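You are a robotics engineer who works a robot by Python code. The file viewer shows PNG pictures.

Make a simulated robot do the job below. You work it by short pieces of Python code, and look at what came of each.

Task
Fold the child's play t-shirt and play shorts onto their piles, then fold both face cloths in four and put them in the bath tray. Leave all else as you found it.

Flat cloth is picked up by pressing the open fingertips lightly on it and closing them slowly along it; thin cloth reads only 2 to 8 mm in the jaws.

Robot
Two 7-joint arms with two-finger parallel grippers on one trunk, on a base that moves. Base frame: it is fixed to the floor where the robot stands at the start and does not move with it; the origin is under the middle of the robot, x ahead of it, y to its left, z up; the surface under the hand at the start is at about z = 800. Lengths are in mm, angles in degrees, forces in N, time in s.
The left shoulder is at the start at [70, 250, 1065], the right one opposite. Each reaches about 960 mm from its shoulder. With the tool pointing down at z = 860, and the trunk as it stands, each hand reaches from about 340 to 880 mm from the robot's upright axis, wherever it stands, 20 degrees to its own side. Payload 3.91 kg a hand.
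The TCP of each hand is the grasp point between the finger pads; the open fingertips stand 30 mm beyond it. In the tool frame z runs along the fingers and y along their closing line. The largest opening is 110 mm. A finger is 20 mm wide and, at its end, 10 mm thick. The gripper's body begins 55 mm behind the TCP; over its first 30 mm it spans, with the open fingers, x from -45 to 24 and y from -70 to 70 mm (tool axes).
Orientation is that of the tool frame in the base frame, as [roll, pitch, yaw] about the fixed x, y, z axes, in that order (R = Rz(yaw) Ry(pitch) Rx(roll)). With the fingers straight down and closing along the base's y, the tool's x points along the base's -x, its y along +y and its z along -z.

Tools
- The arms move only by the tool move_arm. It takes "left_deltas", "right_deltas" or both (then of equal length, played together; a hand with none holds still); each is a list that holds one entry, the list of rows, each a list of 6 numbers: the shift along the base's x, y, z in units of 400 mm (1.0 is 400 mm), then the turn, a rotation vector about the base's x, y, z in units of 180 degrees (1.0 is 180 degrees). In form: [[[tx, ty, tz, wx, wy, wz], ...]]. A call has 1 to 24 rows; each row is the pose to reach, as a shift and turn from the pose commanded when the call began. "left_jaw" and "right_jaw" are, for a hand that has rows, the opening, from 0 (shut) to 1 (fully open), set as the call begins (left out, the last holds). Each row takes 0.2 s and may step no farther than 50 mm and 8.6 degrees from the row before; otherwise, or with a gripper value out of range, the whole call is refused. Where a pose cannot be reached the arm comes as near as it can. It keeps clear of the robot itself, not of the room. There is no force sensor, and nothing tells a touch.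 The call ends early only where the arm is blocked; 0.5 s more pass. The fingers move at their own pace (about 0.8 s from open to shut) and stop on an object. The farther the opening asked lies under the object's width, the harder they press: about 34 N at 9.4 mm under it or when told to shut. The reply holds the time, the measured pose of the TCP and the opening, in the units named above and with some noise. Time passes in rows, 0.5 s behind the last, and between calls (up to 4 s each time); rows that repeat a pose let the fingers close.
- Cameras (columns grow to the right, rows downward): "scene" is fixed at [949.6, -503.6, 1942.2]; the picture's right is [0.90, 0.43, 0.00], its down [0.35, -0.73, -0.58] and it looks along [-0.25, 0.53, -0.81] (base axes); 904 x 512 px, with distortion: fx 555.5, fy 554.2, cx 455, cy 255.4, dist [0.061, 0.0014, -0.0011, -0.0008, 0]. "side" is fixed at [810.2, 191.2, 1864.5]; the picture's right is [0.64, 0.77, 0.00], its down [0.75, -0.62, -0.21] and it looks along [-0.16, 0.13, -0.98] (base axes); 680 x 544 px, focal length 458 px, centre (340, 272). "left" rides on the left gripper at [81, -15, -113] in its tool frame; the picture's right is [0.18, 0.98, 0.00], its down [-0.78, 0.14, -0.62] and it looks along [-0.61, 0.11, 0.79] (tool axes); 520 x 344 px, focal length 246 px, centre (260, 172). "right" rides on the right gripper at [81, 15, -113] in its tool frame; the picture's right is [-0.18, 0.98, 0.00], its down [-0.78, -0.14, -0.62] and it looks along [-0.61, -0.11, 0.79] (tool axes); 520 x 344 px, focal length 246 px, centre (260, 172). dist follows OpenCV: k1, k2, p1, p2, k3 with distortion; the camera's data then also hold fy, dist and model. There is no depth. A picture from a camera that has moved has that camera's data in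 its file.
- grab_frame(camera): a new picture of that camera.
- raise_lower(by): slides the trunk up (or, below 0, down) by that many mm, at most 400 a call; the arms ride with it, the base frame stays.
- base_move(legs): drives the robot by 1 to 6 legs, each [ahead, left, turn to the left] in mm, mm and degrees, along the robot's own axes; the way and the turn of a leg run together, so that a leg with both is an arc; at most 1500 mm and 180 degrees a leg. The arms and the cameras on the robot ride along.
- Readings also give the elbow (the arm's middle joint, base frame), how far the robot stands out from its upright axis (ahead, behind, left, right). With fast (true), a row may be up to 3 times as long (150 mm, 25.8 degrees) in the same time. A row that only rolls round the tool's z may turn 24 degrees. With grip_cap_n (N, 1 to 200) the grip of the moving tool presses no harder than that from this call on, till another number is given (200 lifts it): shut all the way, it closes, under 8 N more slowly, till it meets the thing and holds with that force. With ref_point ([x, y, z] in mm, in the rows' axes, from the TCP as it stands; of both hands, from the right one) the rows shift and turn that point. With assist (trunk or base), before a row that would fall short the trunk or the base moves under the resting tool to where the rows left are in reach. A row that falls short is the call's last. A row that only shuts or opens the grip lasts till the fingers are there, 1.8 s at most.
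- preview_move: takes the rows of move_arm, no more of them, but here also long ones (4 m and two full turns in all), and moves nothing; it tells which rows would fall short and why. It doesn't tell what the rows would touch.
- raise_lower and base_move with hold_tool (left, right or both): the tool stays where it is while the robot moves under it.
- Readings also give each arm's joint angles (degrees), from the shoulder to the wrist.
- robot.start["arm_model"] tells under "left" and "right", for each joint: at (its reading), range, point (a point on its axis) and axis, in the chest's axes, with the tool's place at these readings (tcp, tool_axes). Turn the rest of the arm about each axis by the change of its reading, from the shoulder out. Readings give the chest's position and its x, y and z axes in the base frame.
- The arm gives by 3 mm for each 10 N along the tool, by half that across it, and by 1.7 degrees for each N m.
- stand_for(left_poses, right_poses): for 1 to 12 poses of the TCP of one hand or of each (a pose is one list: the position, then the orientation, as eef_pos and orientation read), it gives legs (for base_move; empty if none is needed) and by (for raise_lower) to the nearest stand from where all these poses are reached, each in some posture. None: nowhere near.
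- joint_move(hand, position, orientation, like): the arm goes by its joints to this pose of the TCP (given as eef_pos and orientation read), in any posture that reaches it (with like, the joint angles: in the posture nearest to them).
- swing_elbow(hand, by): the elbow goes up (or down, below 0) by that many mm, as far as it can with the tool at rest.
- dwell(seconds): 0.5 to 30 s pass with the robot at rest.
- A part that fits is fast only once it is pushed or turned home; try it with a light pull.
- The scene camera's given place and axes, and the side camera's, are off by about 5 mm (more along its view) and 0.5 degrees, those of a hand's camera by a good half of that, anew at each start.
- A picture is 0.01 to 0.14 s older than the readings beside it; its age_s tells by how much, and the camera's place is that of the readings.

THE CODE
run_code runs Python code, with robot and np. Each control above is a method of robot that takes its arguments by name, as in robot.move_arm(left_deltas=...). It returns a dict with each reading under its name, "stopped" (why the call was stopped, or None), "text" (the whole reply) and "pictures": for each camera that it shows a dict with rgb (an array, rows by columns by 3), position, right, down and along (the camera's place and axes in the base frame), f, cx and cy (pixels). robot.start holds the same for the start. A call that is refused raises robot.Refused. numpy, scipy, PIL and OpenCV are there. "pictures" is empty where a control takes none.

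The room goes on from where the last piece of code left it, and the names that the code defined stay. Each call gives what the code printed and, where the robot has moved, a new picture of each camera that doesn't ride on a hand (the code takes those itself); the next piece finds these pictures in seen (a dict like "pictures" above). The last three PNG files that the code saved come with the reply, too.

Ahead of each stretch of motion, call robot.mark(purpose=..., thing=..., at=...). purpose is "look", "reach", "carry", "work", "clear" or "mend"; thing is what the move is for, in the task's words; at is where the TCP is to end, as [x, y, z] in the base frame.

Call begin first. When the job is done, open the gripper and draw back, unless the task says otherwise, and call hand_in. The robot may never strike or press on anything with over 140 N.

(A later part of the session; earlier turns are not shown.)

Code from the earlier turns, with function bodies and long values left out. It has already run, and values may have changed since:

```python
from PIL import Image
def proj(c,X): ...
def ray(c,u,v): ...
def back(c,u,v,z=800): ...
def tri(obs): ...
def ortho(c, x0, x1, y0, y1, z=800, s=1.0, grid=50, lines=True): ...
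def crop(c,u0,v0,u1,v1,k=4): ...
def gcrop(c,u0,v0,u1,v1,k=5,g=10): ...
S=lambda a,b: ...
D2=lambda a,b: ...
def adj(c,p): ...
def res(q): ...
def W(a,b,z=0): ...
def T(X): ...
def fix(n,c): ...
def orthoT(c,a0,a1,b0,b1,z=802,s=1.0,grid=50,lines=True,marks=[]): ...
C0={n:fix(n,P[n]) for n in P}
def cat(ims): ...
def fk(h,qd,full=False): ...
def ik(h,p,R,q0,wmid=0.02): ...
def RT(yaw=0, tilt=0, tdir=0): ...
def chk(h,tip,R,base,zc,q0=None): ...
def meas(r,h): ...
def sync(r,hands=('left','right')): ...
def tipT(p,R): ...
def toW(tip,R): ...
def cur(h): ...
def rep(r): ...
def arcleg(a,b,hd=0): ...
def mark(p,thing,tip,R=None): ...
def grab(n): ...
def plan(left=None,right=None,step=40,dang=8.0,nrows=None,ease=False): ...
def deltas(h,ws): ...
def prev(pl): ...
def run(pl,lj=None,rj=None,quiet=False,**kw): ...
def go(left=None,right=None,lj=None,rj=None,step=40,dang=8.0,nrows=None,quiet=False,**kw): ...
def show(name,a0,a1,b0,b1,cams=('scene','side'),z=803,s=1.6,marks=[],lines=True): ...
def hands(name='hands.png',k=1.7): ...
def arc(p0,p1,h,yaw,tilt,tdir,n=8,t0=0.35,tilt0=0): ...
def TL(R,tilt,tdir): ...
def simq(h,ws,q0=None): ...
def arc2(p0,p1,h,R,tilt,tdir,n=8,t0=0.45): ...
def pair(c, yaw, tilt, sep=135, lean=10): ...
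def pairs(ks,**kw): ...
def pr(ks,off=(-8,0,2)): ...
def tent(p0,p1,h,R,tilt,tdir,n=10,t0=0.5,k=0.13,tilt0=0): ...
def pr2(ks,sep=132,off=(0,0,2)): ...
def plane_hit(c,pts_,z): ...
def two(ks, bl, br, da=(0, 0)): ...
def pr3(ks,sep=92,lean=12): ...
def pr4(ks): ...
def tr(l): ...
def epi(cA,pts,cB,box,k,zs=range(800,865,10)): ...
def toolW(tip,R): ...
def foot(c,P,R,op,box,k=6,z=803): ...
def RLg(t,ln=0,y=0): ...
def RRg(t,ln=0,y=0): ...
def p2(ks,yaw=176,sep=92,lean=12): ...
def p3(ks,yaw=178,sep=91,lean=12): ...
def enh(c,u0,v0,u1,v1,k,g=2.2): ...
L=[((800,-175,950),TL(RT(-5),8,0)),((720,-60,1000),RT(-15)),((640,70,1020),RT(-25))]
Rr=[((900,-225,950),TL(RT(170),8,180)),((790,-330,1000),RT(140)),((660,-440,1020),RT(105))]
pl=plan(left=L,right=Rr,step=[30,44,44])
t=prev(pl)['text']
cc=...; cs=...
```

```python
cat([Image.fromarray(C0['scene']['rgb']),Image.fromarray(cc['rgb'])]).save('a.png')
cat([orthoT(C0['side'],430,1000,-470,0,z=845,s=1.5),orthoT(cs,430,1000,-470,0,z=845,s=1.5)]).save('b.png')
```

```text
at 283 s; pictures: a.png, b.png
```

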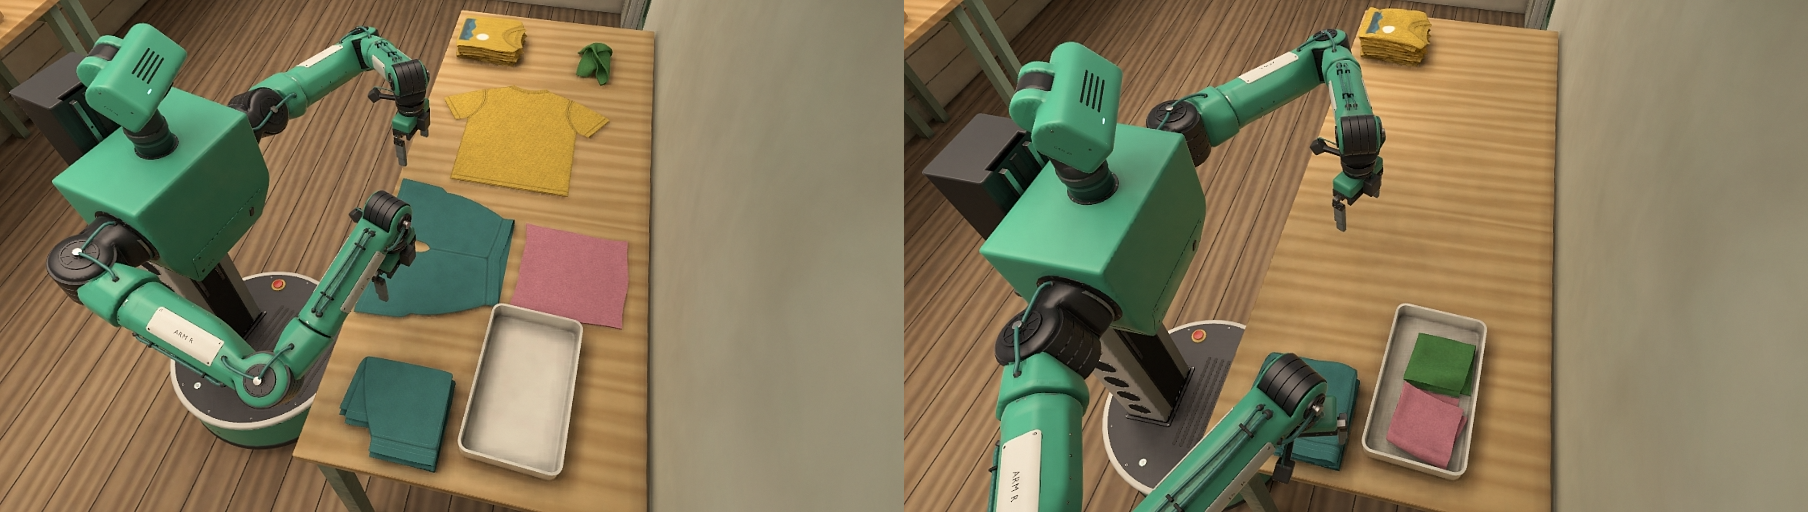

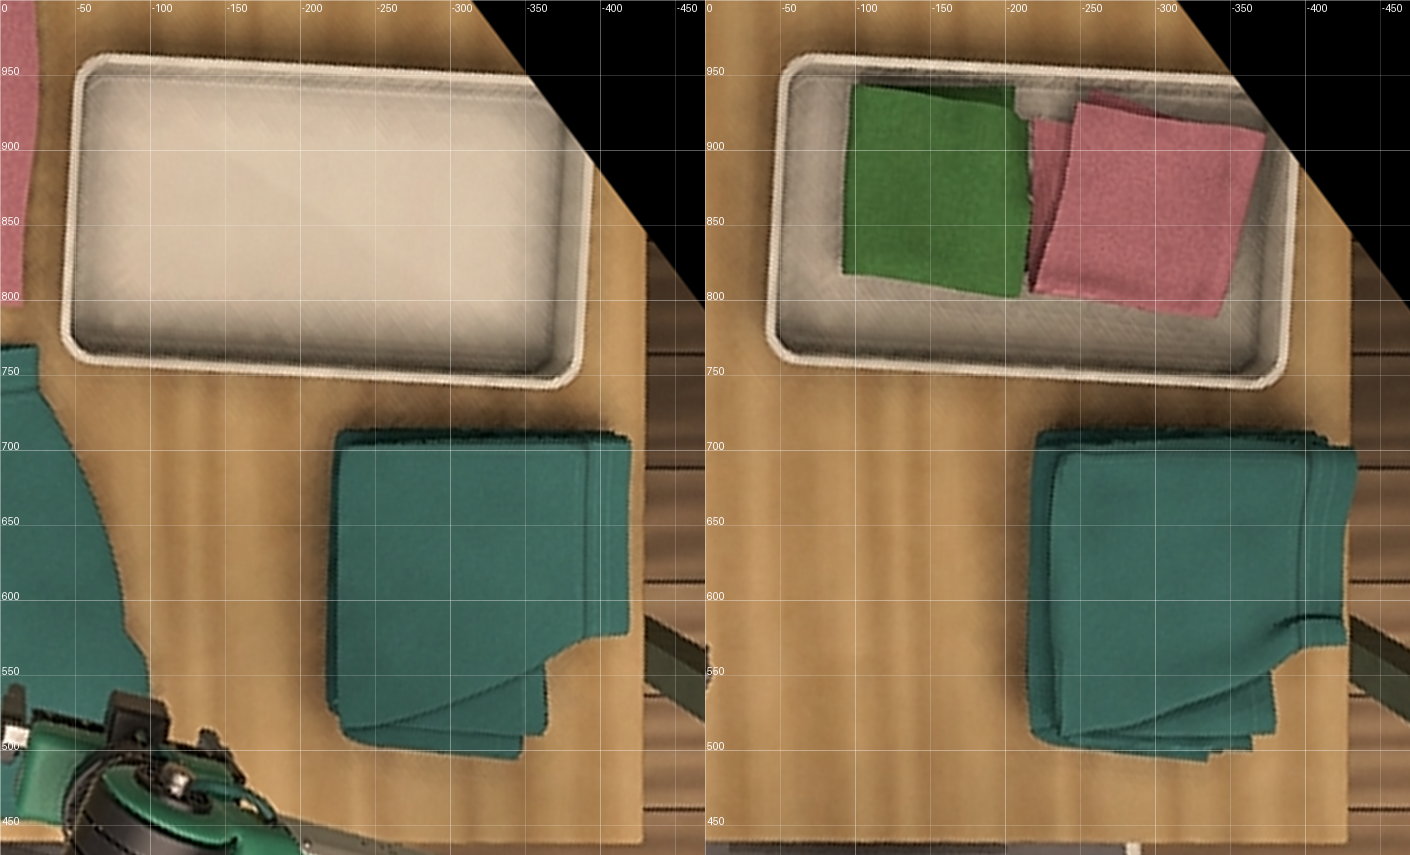

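Request:
hand_in()

```text
Handed in.
```

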